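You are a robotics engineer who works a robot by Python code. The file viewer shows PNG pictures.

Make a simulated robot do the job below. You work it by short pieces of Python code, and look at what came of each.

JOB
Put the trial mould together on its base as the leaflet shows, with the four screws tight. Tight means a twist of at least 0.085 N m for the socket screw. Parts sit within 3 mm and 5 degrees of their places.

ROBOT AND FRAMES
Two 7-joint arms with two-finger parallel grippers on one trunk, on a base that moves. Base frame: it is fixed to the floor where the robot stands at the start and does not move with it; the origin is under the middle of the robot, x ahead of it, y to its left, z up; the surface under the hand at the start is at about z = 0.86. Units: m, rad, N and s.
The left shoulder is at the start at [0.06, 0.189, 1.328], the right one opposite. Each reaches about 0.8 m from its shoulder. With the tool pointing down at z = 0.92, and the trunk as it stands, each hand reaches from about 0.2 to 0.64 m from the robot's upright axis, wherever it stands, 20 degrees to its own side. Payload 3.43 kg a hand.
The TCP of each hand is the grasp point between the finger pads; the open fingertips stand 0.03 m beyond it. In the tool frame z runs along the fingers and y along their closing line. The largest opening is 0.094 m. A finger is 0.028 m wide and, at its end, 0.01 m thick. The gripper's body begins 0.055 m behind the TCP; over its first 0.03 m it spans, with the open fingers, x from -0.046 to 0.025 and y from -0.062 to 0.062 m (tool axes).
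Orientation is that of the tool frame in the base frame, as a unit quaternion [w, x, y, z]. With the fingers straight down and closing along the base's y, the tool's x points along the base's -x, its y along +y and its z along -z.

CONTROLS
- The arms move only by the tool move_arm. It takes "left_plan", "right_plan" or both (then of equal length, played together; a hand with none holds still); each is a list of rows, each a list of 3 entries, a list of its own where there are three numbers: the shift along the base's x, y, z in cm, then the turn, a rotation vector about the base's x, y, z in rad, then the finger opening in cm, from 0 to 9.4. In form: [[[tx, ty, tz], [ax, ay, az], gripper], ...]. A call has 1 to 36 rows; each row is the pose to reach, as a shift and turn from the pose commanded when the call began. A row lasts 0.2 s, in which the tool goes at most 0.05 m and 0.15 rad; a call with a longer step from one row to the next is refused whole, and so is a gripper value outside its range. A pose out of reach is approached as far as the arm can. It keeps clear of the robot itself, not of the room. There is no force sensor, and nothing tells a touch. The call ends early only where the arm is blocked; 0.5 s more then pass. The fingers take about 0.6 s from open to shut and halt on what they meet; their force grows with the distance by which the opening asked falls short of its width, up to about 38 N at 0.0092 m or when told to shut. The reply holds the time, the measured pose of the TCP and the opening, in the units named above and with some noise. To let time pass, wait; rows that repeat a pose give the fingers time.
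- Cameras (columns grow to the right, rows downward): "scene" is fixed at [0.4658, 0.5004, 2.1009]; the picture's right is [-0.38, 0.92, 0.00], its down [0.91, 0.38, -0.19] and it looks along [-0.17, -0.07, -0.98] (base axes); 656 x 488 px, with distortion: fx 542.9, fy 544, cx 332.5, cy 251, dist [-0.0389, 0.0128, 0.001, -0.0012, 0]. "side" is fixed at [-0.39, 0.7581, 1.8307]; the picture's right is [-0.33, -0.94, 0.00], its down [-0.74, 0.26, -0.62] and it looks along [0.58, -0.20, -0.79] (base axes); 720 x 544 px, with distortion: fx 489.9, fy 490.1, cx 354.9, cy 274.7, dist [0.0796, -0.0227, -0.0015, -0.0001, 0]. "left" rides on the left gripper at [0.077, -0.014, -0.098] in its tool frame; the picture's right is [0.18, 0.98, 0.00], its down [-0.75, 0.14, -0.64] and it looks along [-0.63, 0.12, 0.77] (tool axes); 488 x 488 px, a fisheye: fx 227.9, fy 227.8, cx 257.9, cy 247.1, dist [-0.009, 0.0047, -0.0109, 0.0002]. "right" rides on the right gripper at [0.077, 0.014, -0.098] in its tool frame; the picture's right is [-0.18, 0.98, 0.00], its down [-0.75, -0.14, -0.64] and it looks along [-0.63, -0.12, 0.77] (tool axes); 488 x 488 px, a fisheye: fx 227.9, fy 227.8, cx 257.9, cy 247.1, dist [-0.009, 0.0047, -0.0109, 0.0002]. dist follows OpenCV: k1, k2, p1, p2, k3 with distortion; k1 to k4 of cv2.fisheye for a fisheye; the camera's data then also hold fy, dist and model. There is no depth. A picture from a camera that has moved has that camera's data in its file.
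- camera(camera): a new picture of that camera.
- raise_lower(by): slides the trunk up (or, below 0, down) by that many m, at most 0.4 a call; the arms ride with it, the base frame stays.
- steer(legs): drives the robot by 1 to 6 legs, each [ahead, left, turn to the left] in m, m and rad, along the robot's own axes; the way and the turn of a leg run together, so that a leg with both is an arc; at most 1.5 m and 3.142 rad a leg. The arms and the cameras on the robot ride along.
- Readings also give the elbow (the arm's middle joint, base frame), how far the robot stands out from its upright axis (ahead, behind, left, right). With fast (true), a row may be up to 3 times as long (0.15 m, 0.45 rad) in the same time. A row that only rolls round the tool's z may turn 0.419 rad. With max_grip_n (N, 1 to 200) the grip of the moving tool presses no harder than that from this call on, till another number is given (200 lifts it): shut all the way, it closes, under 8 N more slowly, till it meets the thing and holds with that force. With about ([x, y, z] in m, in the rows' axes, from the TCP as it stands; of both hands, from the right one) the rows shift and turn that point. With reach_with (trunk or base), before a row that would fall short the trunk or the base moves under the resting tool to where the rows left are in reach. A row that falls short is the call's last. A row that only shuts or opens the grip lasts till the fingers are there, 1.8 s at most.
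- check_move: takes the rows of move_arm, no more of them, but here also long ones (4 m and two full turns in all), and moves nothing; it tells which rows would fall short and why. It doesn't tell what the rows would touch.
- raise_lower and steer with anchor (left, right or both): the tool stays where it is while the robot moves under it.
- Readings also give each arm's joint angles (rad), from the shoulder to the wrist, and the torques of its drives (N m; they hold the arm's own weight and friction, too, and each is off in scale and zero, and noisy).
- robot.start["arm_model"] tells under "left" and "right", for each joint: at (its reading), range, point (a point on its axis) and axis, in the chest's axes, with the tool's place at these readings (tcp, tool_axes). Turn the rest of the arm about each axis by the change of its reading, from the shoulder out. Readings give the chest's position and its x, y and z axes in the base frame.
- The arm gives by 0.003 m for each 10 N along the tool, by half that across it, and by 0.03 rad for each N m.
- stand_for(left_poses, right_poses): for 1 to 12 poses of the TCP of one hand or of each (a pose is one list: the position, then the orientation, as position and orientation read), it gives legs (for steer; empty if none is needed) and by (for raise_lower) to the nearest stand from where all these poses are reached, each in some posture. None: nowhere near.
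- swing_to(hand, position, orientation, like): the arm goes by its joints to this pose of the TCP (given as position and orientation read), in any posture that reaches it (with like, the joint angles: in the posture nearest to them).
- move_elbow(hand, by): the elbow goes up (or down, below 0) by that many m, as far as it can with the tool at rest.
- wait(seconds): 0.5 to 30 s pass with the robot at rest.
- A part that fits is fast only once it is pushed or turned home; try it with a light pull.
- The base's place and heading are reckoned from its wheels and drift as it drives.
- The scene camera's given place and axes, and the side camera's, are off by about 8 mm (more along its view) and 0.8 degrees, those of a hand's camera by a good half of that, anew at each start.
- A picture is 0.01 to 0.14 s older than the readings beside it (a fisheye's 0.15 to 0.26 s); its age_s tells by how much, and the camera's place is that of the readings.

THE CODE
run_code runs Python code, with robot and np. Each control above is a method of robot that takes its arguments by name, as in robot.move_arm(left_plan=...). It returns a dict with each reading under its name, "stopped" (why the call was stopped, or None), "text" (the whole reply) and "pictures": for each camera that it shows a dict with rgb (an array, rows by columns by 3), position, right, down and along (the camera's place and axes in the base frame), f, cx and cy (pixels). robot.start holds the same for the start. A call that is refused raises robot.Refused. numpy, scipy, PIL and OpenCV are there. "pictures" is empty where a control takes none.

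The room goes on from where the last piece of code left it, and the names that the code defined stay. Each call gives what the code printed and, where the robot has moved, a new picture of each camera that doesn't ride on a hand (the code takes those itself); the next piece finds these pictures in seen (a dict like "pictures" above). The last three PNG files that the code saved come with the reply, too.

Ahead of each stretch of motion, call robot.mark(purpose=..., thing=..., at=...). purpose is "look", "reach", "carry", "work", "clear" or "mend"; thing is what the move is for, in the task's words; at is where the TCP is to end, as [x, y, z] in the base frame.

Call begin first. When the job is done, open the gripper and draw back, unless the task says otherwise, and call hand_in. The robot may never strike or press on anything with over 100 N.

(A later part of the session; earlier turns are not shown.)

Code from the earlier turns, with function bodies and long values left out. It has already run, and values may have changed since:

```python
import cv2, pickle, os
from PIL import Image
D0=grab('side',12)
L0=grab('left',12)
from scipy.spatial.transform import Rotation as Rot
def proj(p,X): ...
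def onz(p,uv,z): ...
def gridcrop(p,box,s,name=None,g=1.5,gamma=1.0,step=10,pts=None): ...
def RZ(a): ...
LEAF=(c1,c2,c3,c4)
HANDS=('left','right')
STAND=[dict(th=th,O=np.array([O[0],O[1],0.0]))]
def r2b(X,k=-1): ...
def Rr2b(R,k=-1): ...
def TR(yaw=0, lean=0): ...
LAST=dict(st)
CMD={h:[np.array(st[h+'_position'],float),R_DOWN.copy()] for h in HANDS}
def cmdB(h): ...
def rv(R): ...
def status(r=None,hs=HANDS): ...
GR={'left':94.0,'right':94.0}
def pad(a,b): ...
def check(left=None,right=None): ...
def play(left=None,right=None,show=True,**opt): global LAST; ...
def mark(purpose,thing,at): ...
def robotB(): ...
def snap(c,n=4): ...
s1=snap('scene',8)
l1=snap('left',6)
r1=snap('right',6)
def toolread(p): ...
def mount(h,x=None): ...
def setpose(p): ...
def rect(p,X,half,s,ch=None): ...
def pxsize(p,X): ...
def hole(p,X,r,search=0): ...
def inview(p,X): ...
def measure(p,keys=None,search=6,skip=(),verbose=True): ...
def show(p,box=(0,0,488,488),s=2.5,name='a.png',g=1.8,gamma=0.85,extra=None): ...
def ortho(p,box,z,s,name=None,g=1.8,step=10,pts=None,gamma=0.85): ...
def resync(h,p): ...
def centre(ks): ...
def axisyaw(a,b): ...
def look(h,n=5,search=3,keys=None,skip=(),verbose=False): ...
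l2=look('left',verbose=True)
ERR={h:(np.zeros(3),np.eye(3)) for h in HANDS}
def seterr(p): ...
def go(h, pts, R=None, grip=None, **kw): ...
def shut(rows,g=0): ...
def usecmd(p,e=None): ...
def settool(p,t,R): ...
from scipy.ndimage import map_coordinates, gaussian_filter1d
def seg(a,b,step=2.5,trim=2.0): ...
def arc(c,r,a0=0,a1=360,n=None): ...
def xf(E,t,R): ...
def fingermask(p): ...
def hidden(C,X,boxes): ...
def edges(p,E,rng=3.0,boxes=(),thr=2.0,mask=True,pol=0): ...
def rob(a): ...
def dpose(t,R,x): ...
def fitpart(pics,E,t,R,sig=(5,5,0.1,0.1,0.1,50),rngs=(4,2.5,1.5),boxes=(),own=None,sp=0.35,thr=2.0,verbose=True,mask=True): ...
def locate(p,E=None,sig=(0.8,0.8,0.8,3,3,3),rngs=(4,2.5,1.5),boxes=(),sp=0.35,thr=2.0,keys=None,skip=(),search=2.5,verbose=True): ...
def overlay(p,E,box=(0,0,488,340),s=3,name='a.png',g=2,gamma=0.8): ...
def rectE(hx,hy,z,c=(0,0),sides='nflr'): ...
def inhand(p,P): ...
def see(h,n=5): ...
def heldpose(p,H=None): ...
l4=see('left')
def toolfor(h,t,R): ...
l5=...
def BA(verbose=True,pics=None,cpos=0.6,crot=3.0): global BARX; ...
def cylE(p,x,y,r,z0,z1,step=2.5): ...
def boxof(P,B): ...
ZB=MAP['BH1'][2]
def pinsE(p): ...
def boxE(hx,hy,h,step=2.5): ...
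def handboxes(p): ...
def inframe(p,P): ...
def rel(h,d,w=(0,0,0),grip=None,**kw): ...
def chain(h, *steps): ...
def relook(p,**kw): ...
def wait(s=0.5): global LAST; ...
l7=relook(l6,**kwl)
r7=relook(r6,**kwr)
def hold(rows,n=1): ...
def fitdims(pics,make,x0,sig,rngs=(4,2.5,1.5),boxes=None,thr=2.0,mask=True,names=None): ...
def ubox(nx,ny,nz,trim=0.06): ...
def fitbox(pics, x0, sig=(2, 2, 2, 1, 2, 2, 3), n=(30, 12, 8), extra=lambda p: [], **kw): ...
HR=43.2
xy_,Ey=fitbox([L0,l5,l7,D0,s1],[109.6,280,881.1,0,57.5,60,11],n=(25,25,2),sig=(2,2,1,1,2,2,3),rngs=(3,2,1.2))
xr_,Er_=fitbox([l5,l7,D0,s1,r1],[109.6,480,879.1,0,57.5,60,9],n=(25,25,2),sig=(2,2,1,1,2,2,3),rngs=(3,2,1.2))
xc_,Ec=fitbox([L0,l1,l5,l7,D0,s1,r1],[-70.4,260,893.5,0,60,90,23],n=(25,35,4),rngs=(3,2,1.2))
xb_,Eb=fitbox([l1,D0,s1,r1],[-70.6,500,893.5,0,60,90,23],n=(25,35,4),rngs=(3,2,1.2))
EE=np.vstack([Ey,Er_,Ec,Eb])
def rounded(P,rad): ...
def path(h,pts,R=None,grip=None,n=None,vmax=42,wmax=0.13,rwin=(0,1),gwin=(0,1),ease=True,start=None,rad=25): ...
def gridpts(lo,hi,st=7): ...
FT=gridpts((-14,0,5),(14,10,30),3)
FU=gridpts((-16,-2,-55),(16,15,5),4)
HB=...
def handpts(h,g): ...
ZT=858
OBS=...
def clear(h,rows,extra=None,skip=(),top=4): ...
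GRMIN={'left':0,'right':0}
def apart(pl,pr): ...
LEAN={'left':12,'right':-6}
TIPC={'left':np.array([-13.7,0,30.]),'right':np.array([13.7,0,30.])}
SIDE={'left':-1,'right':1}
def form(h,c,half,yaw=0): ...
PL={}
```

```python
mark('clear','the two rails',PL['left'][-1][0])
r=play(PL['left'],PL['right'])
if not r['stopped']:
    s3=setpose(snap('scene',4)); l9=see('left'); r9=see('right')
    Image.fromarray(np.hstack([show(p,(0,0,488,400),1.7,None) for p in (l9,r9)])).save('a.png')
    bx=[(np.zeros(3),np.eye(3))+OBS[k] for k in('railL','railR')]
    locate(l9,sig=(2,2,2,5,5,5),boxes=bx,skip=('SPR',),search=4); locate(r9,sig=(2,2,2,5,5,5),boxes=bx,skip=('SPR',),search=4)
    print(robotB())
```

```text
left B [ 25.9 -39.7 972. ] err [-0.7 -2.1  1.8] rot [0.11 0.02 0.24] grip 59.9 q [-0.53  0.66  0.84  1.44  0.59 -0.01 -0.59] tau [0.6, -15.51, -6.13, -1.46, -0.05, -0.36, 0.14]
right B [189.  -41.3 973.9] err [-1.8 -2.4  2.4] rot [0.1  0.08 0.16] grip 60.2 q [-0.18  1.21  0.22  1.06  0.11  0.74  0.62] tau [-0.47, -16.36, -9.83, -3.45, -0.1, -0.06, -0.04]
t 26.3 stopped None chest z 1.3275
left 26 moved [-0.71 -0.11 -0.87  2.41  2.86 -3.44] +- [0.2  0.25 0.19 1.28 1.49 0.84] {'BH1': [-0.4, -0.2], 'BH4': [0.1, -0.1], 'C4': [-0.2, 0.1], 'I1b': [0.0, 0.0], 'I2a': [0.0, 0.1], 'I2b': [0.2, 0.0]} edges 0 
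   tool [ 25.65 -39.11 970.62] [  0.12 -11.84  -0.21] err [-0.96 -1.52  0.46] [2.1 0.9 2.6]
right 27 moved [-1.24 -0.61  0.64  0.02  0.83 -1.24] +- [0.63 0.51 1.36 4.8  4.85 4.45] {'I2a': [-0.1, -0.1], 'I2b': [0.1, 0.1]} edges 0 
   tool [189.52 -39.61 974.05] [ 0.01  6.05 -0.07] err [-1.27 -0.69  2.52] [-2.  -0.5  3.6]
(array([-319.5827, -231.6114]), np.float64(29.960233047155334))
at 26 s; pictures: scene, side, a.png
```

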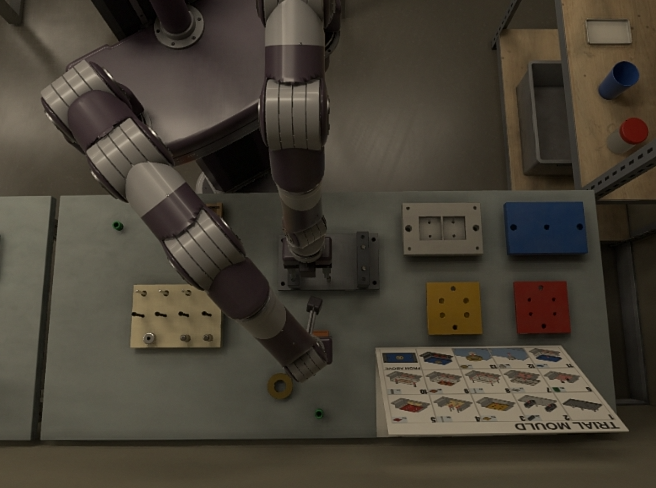

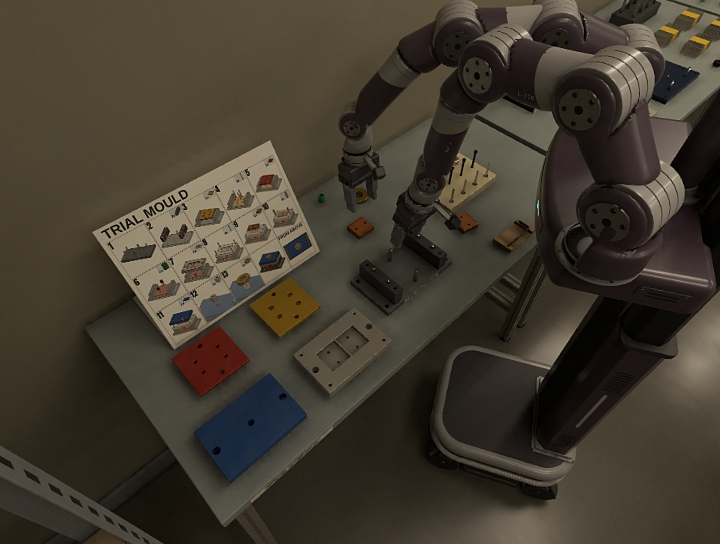

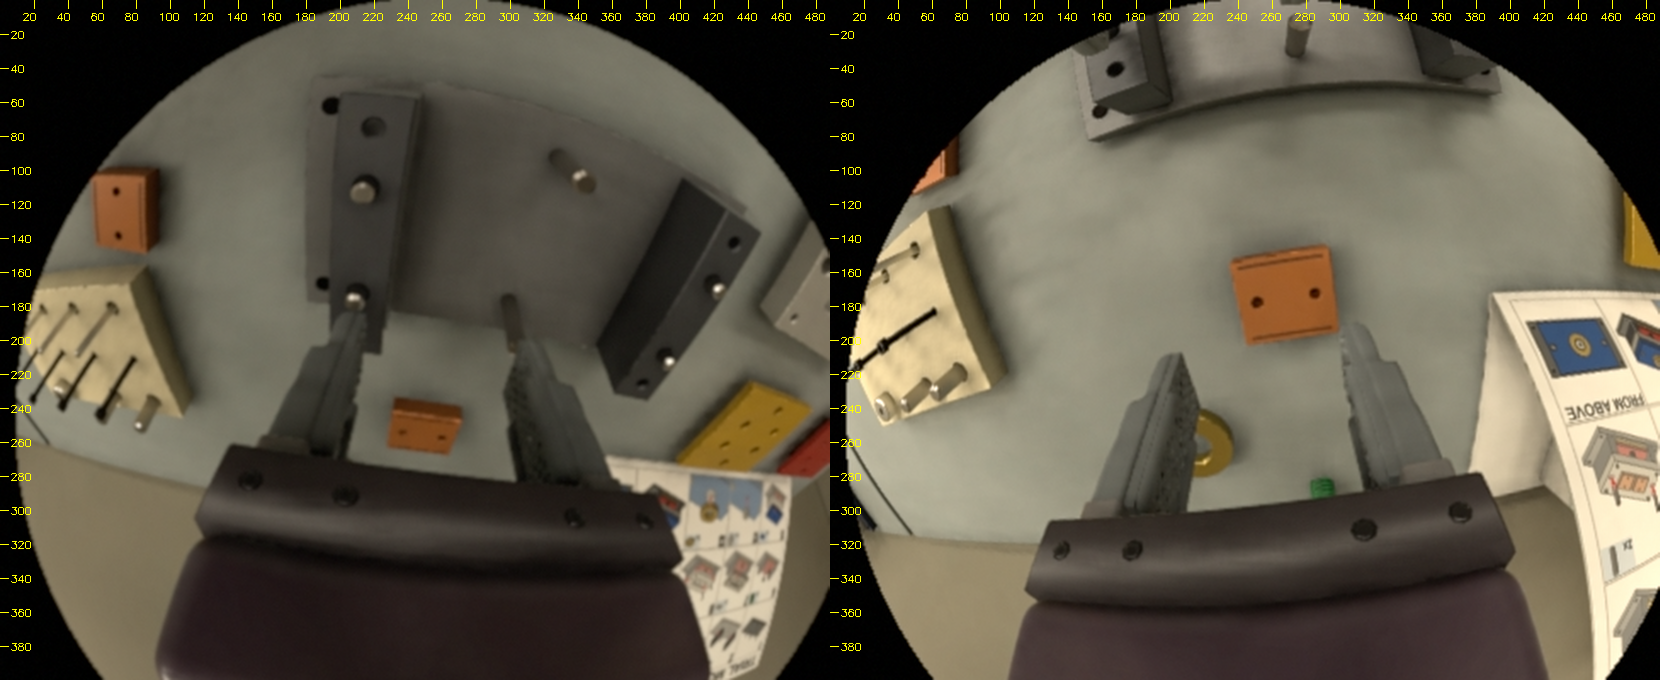

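```python
def drive(d):
    # sideways/forward shift in the bench frame, heading kept
    global LAST
    x,y,a=LAST['robot x, y, heading']; v=RZ(a).T@RZ(STAND[-1]['th'])@np.array([d[0],d[1],0])/1000
    r=robot.steer(legs=[[float(v[0]),float(v[1]),0.0]])
    x2,y2,a2=r['robot x, y, heading']
    for h in HANDS: CMD[h]=[RZ(a2-a)@(CMD[h][0]-[x,y,0])+[x2,y2,0],RZ(a2-a)@CMD[h][1]]
    LAST=r; STAND.append(dict(STAND[-1])); print('robot',robotB(),r['stopped']); status(r); return r
mark('reach','the yellow plate',(110,280,902))
drive((0,319))
l10=see('left'); r10=see('right')
Image.fromarray(np.rot90(gridcrop(r10,(0,0,488,488),3,None,1.3),2)).save('a.png')
Image.fromarray(np.rot90(gridcrop(l10,(0,0,488,488),3,None,1.6),2)).save('b.png')
```

```text
robot (array([-324.7253,   88.118 ]), np.float64(30.0748246061815)) None
left B [ 25.1 279.8 970.8] err [ 4.  -3.   0.6] rot [0.11 0.02 0.13] grip 59.9 q [-0.53  0.66  0.84  1.44  0.59 -0.01 -0.59] tau [-0.11, -15.78, -6.06, -1.54, 0.01, -0.42, 0.18]
right B [189.2 278.6 973.2] err [ 3.9 -3.2  1.7] rot [ 0.09  0.08 -0.06] grip 60.2 q [-0.18  1.21  0.22  1.06  0.11  0.74  0.62] tau [-0.66, -16.32, -9.62, -3.43, -0.14, -0.1, -0.01]
t 28.9 stopped None chest z 1.3267
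at 29 s; pictures: scene, side, a.png, b.png
```

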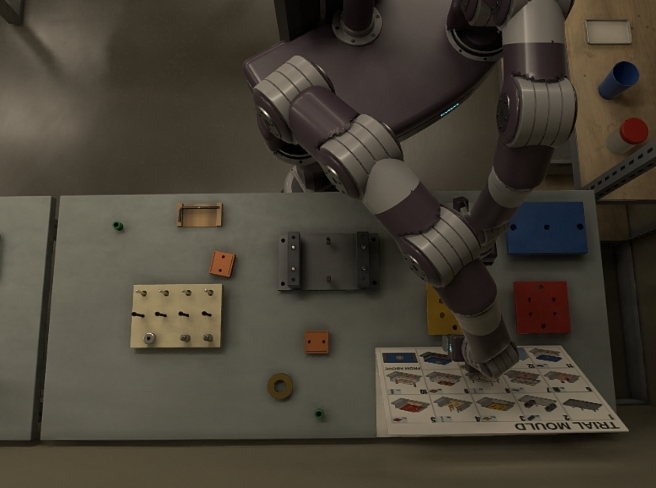

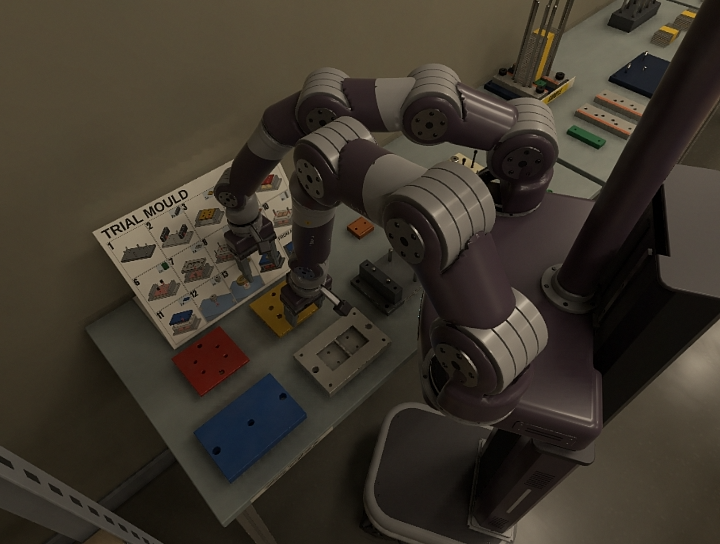

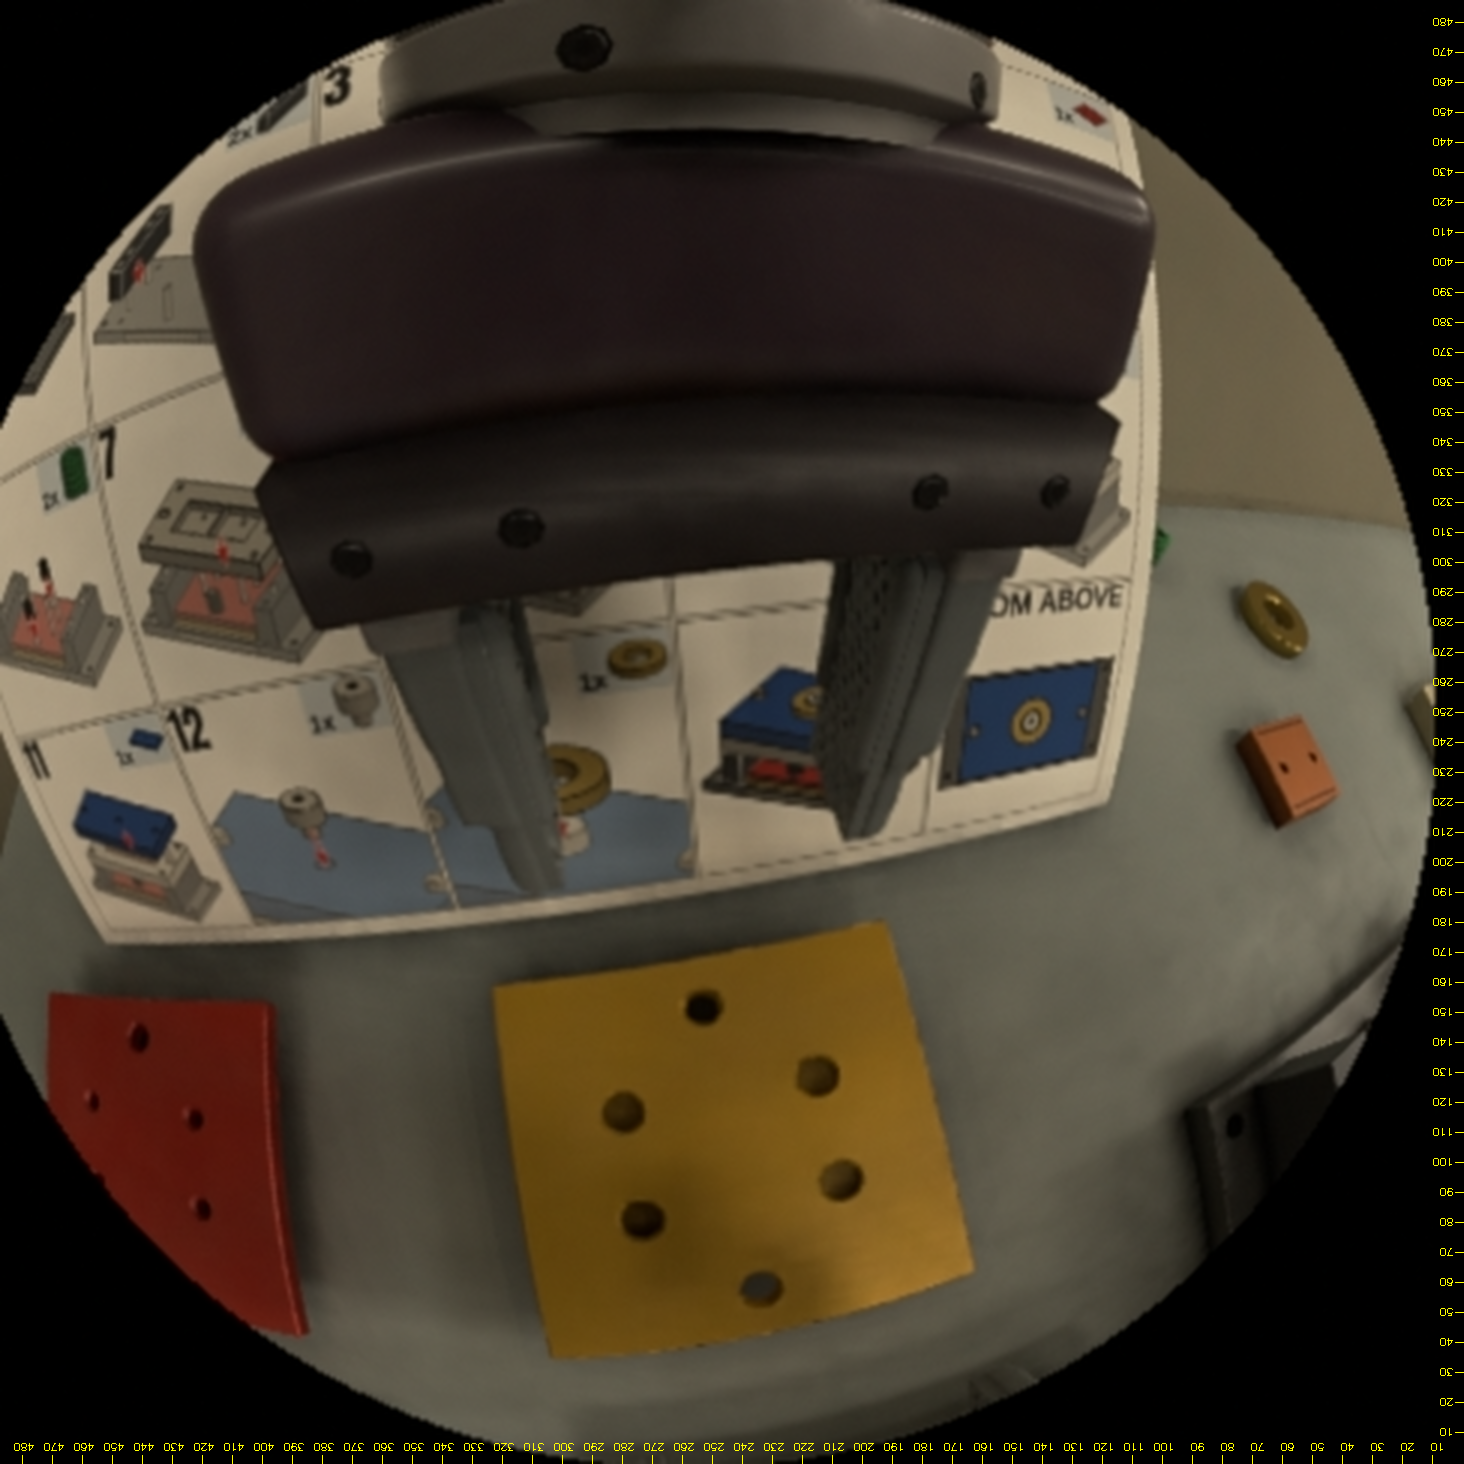

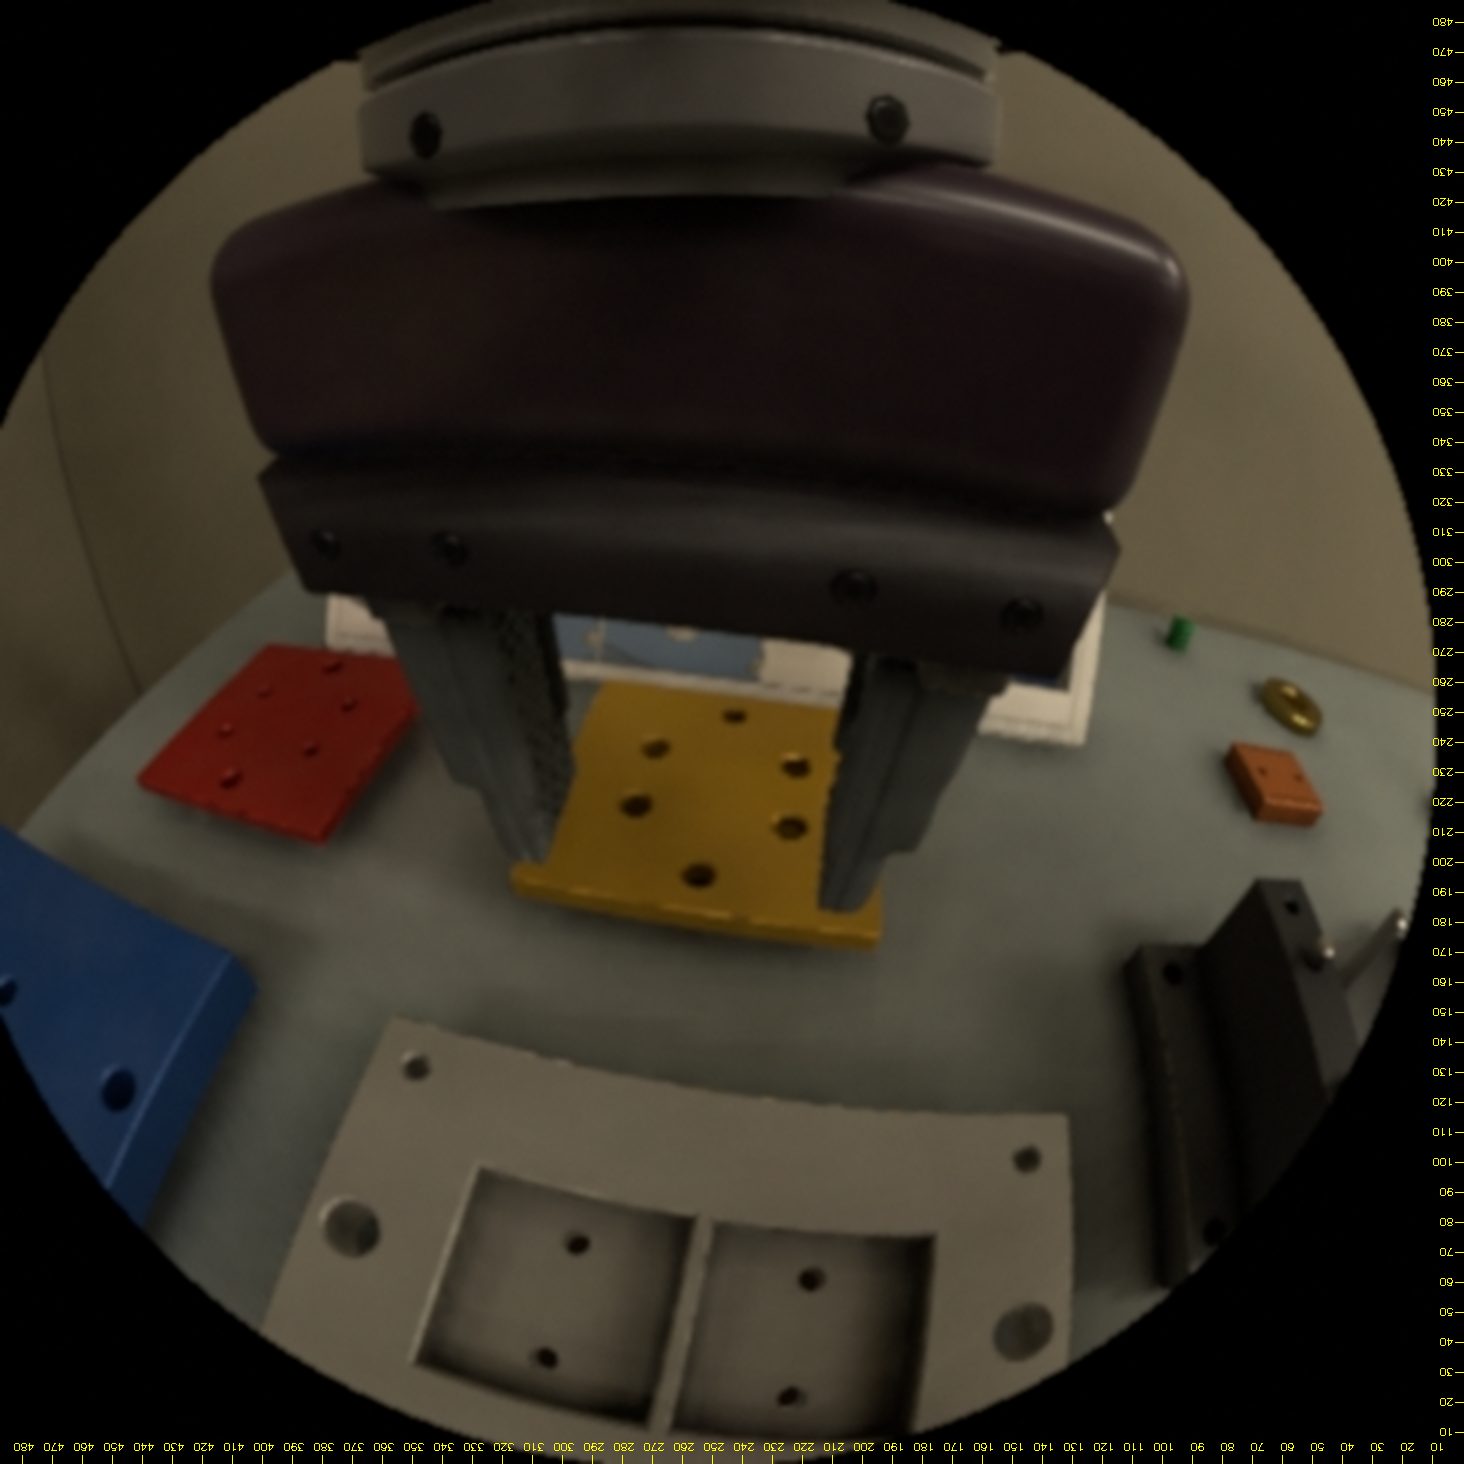

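```python
I3=np.eye(3)
def plateE(h,hx=58,hy=60): return boxE(hx,hy,h)
PY=(np.array([110,279.9,881.]),I3.copy()); PR=(np.array([110,480.1,879.]),I3.copy()); PC=(np.array([-70,260,893.2]),I3.copy()); PB=(np.array([-70.2,500,893.]),I3.copy())
E_Y=plateE(8); B_Y=((-58,-60,-8),(58,60,0)); E_R=plateE(6); B_R=((-58,-60,-6),(58,60,0)); E_C=plateE(20,60,90); B_C=((-60,-90,-20),(60,90,0))
E_POCK=np.vstack([rectE(27,25,0,(0,s*27)) for s in(-1,1)])
PRL=[(np.array([0,y,ZB+HR]),I3) for y in(-77,77)]; B_RAIL=((-60,-12.8,-HR),(60,12.8,0)); E_RAIL=boxE(59.8,12.8,HR)
SCENE={'yellow':(PY,E_Y,B_Y),'red':(PR,E_R,B_R),'core':(PC,E_C,B_C),'blue':(PB,E_C,B_C),'railR':(PRL[0],E_RAIL,B_RAIL),'railL':(PRL[1],E_RAIL,B_RAIL),
 'base':((np.array([0,0,ZB]),I3),rectE(65,115.2,0),((-65,-115,-14),(65,115,0))),'rack':((np.array([120,-340,881.6]),I3),rectE(70,100,0),((-70,-100,-24),(70,100,0)))}
def sceneE(names=None): return np.vstack([xf(E,*P) for k,(P,E,B) in SCENE.items() if names is None or k in names])
def sceneB(): return [boxof(P,B) for P,E,B in SCENE.values()]
def coarse(p,E,span=12,boxes=()):
    # 2-D search of the hand's place by edge strength
    g=cv2.GaussianBlur(p['img'].astype(np.float32),(0,0),1.2); gm=np.sqrt(sum(cv2.Sobel(g[...,c],cv2.CV_32F,a,1-a)**2 for c in range(3) for a in(0,1))); gm=np.sqrt(gm); gm[fingermask(p)>0]=0
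    X=E[~hidden(p['Cc'],E[:,:3],boxes),:3]; X=X[[inview(p,x) for x in X]]; best=(-1,)
    for dx in np.arange(-span,span+.1,1):
        for dy in np.arange(-span,span+.1,1):
            u=proj(p,X-[dx,dy,0]); v=map_coordinates(gm,[u[:,1],u[:,0]],order=1).sum()
            if v>best[0]: best=(v,dx,dy)
    print('coarse',best[1:]); settool(p,p['tool'][0]+[best[1],best[2],0],p['tool'][1])
def restand(ps,old):
    # turn and shift the reading frame so that the hands' errors stay as they were
    a=np.array([r2b(p['cmd'][0])+old[p['cam']][0] for p in ps]); b=np.array([p['tool'][0] for p in ps])
    ang=np.mean([rv(p['tool'][1]@(old[p['cam']][1]@Rr2b(p['cmd'][1])).T)[2] for p in ps])
    sh=b.mean(0)-RZ(ang)@a.mean(0); sh[2]=0; S_=STAND[-1]; S_['th']-=ang; S_['O']=S_['O']-RZ(S_['th'])@sh/1000
    for p in ps: seterr(p)
    print('restand',np.degrees(ang).round(2),(b-a).round(1),{h:ERR[h][0].round(1) for h in HANDS},robotB())
old=dict(ERR)
for p in(l10,r10):
    coarse(p,sceneE(),12,sceneB()); locate(p,sceneE(['yellow','red','core','blue']),sig=(3,3,2,4,4,10),boxes=sceneB(),skip=('SPR','SH1','SH2','SH3','SH4'),search=3)
restand([l10,r10],old)
Image.fromarray(np.hstack([overlay(p,sceneE(),(20,10,470,260),2,None) for p in(l10,r10)])).save('a.png')
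def flatB(p,box=(0,1,0,1),W=1680,g=1.35):
    c1,c2,c3,c4=[np.array([c[0]/1.004,c[1]/1.004,(c[2]-869.4)/1.004+ZB]) for c in LEAF]
    H=int(W*297/420*(box[3]-box[2])/(box[1]-box[0]))
    a,b=np.meshgrid(box[0]+(np.arange(W)+.5)/W*(box[1]-box[0]),box[2]+(np.arange(H)+.5)/H*(box[3]-box[2])); a=a.ravel()[:,None]; b=b.ravel()[:,None]
    uv=proj(p,(c1*(1-a)+c2*a)*(1-b)+(c4*(1-a)+c3*a)*b).reshape(H,W,2).astype(np.float32)
    return np.clip(cv2.remap(p['img'].astype(np.float32),uv[...,0],uv[...,1],cv2.INTER_LANCZOS4)*g,0,255).astype(np.uint8)
Image.fromarray(np.hstack([flatB(p,(0.38,1,0.08,0.7),800,g) for p,g in((L0,1.8),(l9,1.6))])).save('b.png')
Image.fromarray(np.hstack([flatB(p,(0.38,1,0.08,0.7),800,g) for p,g in((l2,1.8),(l4,1.6))])).save('c.png')
```

```text
coarse (np.float64(4.0), np.float64(-3.0))
left 28 moved [ 0.08 -0.19 -0.06  2.79  0.69  2.3 ] +- [0.1  0.11 0.08 0.67 0.71 0.43] {'BH3': [0.1, -0.1], 'Bl1': [-0.1, 0.0], 'C3': [0.3, -0.1], 'C4': [-0.0, -0.3], 'Rf': [0.2, 0.1], 'Yf': [0.4, -0.1]} edges 634 0.14
   tool [ 24.21 278.11 970.56] [  0.3  -11.8    0.02] err [ 3.12 -4.72  0.4 ] [4.9 1.6 4.9]
coarse (np.float64(4.0), np.float64(-4.0))
right 29 moved [ 0.37  0.01 -0.7   2.86  3.1  -1.27] +- [0.24 0.12 0.18 0.69 2.13 0.41] {'BH3': [0.2, -0.2], 'I2a': [0.1, 0.1], 'I2b': [0.2, -0.1], 'Rf': [0.0, -0.1], 'Yf': [0.3, -0.1]} edges 332 0.14
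   tool [188.36 277.15 973.35] [ 0.17  6.23 -0.02] err [ 3.1  -4.68  1.82] [0.8 2.6 2.3]
restand 0.03 [[ 4.1 -3.2 -0.1]
 [ 4.4 -4.  -0.7]] {'left': array([-1.1, -1.1,  0.4]), 'right': array([-1.1, -1.1,  1.8])} (array([-320.3994,   84.3066]), np.float64(30.104354651867467))
at 29 s; pictures: a.png, b.png, c.png
```

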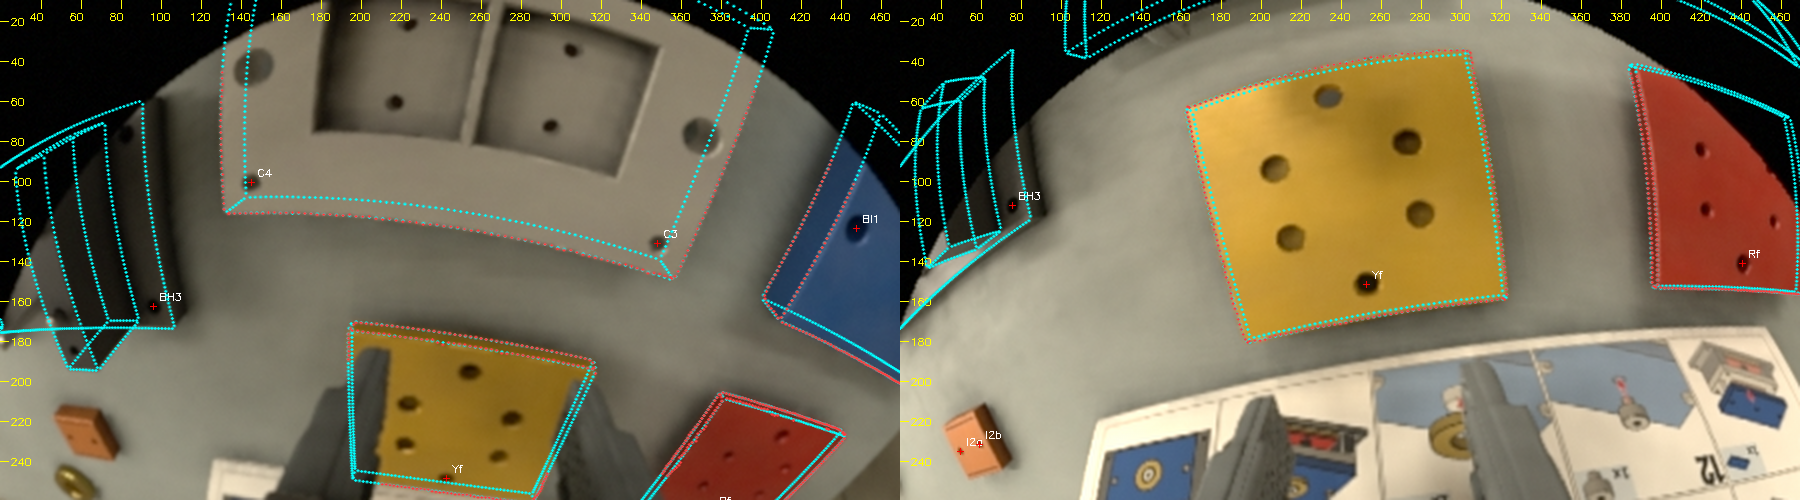

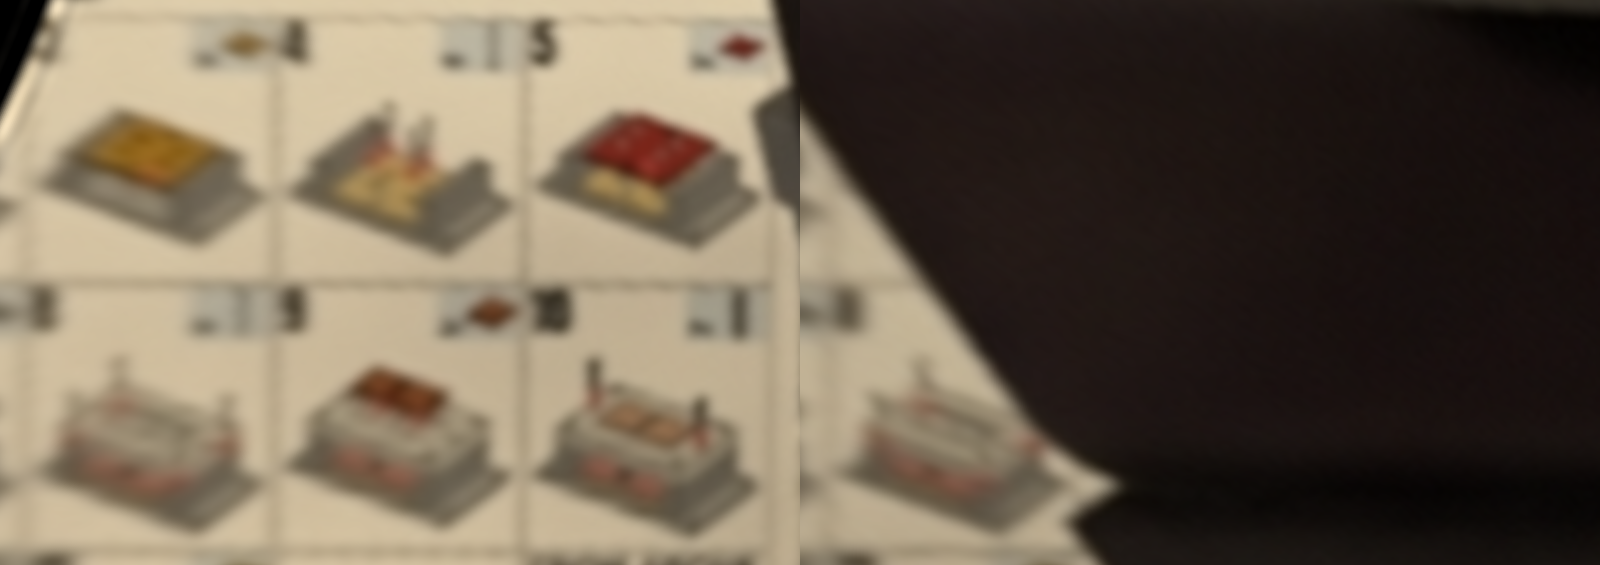

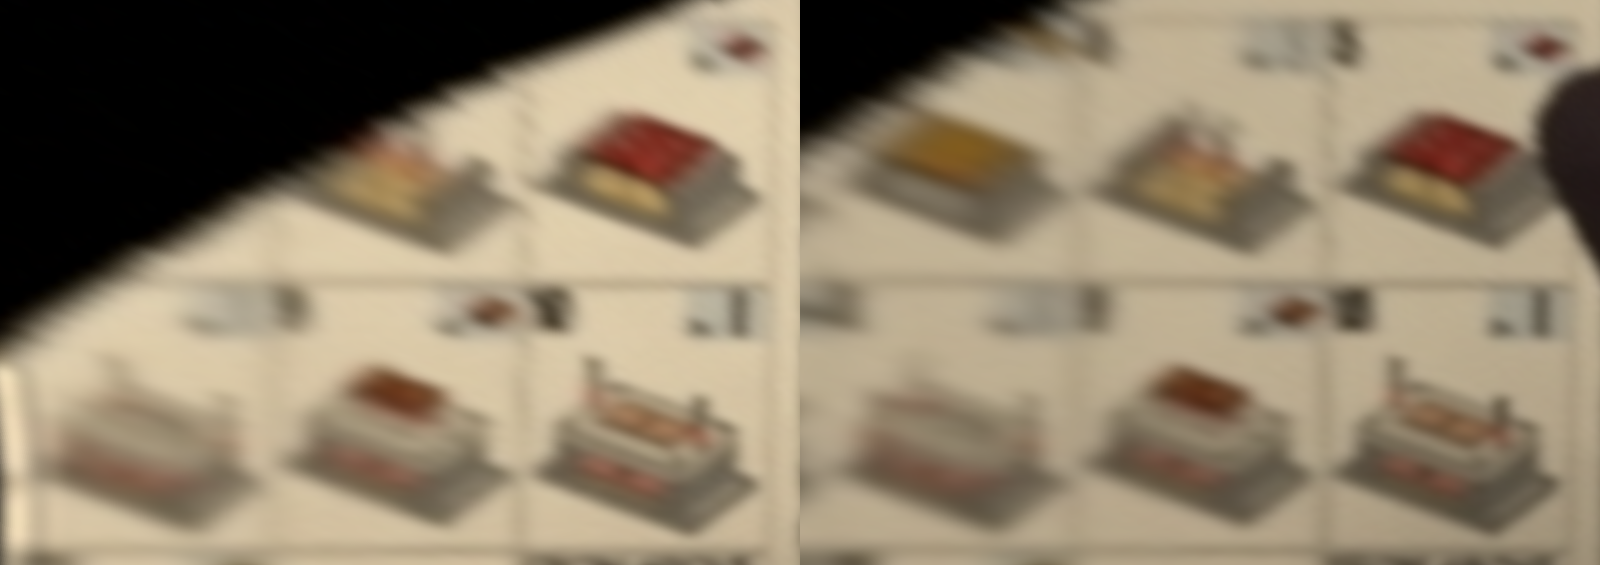

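```python
print(onz(r10,[(250,180),(200,196.5),(300,173.5)],860).round(1))
ortho(r10,(130,230,200,360),860,8,'a.png',g=1.5)
def formrows(c,half,n,yaw=0,grip=60,via=None,**kw):
    out={}
    for h in HANDS:
        hf=half[h] if isinstance(half,dict) else half
        t,R=form(h,c,hf,yaw); out[h]=go(h,([form(h,v,hf,yaw)[0] for v in via] if via else [])+[t],R,grip,n=n,**kw)
    return out
PL=formrows((110,279.9,873),{'left':62,'right':61},8)
for h in HANDS: clear(h,PL[h])
apart(PL['left'],PL['right'])
```

```text
[[184.3 270.1 860. ]
 [191.4 215.3 860. ]
 [185.5 320.2 860. ]]
left 8 rows; nearest: [('yellow', (3.7, 7)), ('table', (9.2, 7)), ('core', (22.9, 7)), ('blue', (88.1, 7))]
right 8 rows; nearest: [('yellow', (2.7, 6)), ('leaflet', (2.8, 7)), ('table', (12.1, 7)), ('red', (97.1, 7))]
hands apart 39.2 7
at 29 s; pictures: a.png
```

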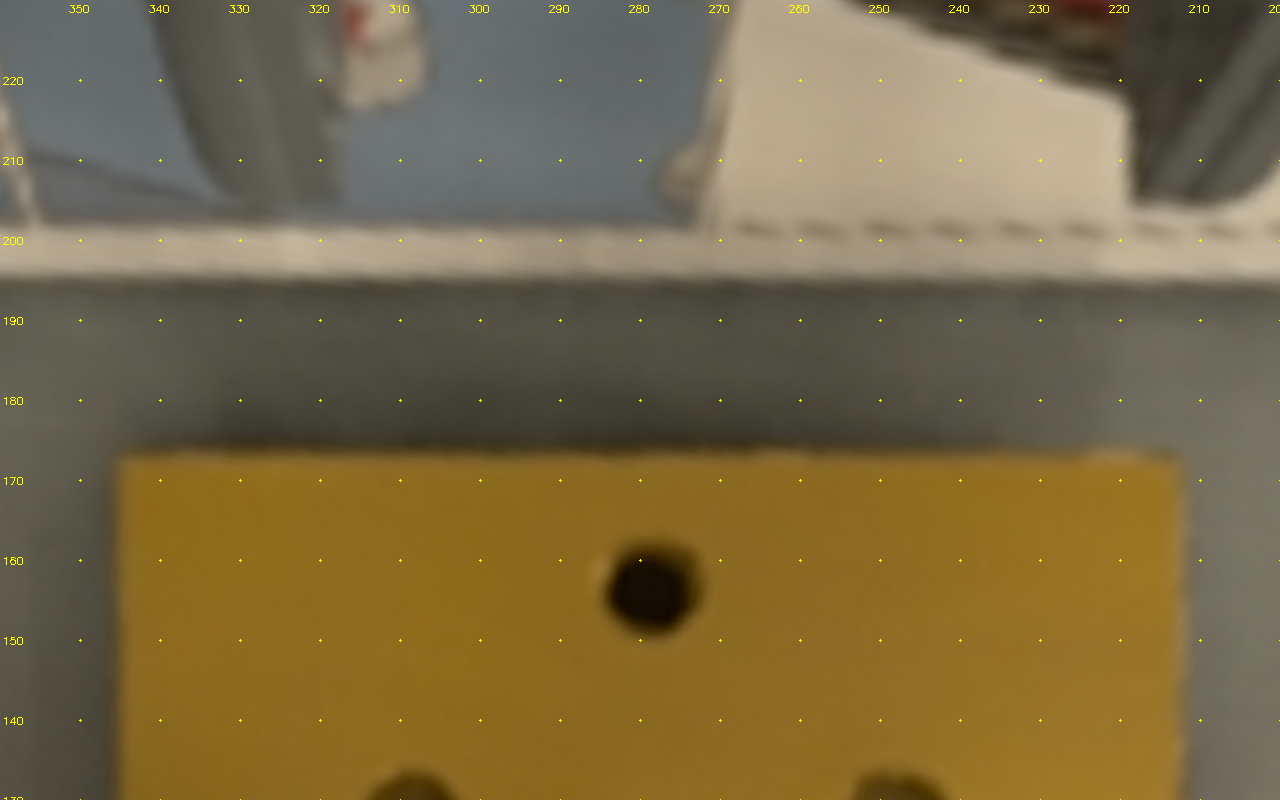

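```python
PL=formrows((110,279.9,873),{'left':61.5,'right':60.5},8)
play(hold(PL['left']),hold(PL['right']))
l11=see('left'); r11=see('right')
SK=('SPR','SH1','SH2','SH3','SH4')
def tips(p): t,R=p['tool']; return t+R@TIPC[p['cam']]
for p in(l11,r11):
    locate(p,sceneE(['yellow','red','core','blue']),sig=(1,1,1,3,3,3),boxes=sceneB(),skip=SK); print('   tip',tips(p).round(2))
overlay(l11,sceneE(),(100,100,420,300),5,'a.png',g=3); overlay(r11,sceneE(),(100,10,420,260),5,'b.png',g=1.6)
Image.fromarray(flatB(r11,g=1.4,W=1400)).save('c.png')
```

```text
left B [ 34.9 277.1 899.5] err [ 4.9 -3.8  0.4] rot [ 0.01 -0.04  0.13] grip 59.9 q [-0.52  0.81  1.06  1.05  0.57  0.01 -0.57] tau [0.6, -16.55, -5.52, -1.65, -0.03, -0.34, 0.1]
right B [192.5 276.1 902.6] err [ 4.1 -4.9  3. ] rot [ 0.12  0.22 -0.08] grip 60.2 q [-0.18  1.45  0.18  0.87  0.1   0.72  0.63] tau [-0.17, -16.27, -9.75, -3.6, -0.25, -0.3, -0.03]
t 31.0 stopped None chest z 1.3284
left 30 moved [-0.55  0.41  0.01 -5.08 -2.36 -1.39] +- [0.07 0.11 0.09 0.77 1.11 0.64] {'C3': [0.4, 0.0], 'C4': [-0.2, -0.1]} edges 402 0.22
   tool [ 28.31 280.31 899.51] [ -0.3  -12.13  -0.05] err [-1.65 -0.67  0.41] [-0.1 -0.8  3. ]
   tip [ 48.01 280.15 873.06]
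right 31 moved [ 0.05  0.8   0.28 -1.91  1.91 -0.07] +- [0.11 0.09 0.18 1.16 2.1  0.79] {'Yf': [0.6, -0.3]} edges 212 0.14
   tool [187.31 280.7  901.69] [-0.11  6.11 -0.01] err [-1.08 -0.32  2.1 ] [-1.1  4.5  1.7]
   tip [170.5  280.65 873.31]
at 31 s; pictures: scene, side, a.png, b.png, c.png
```

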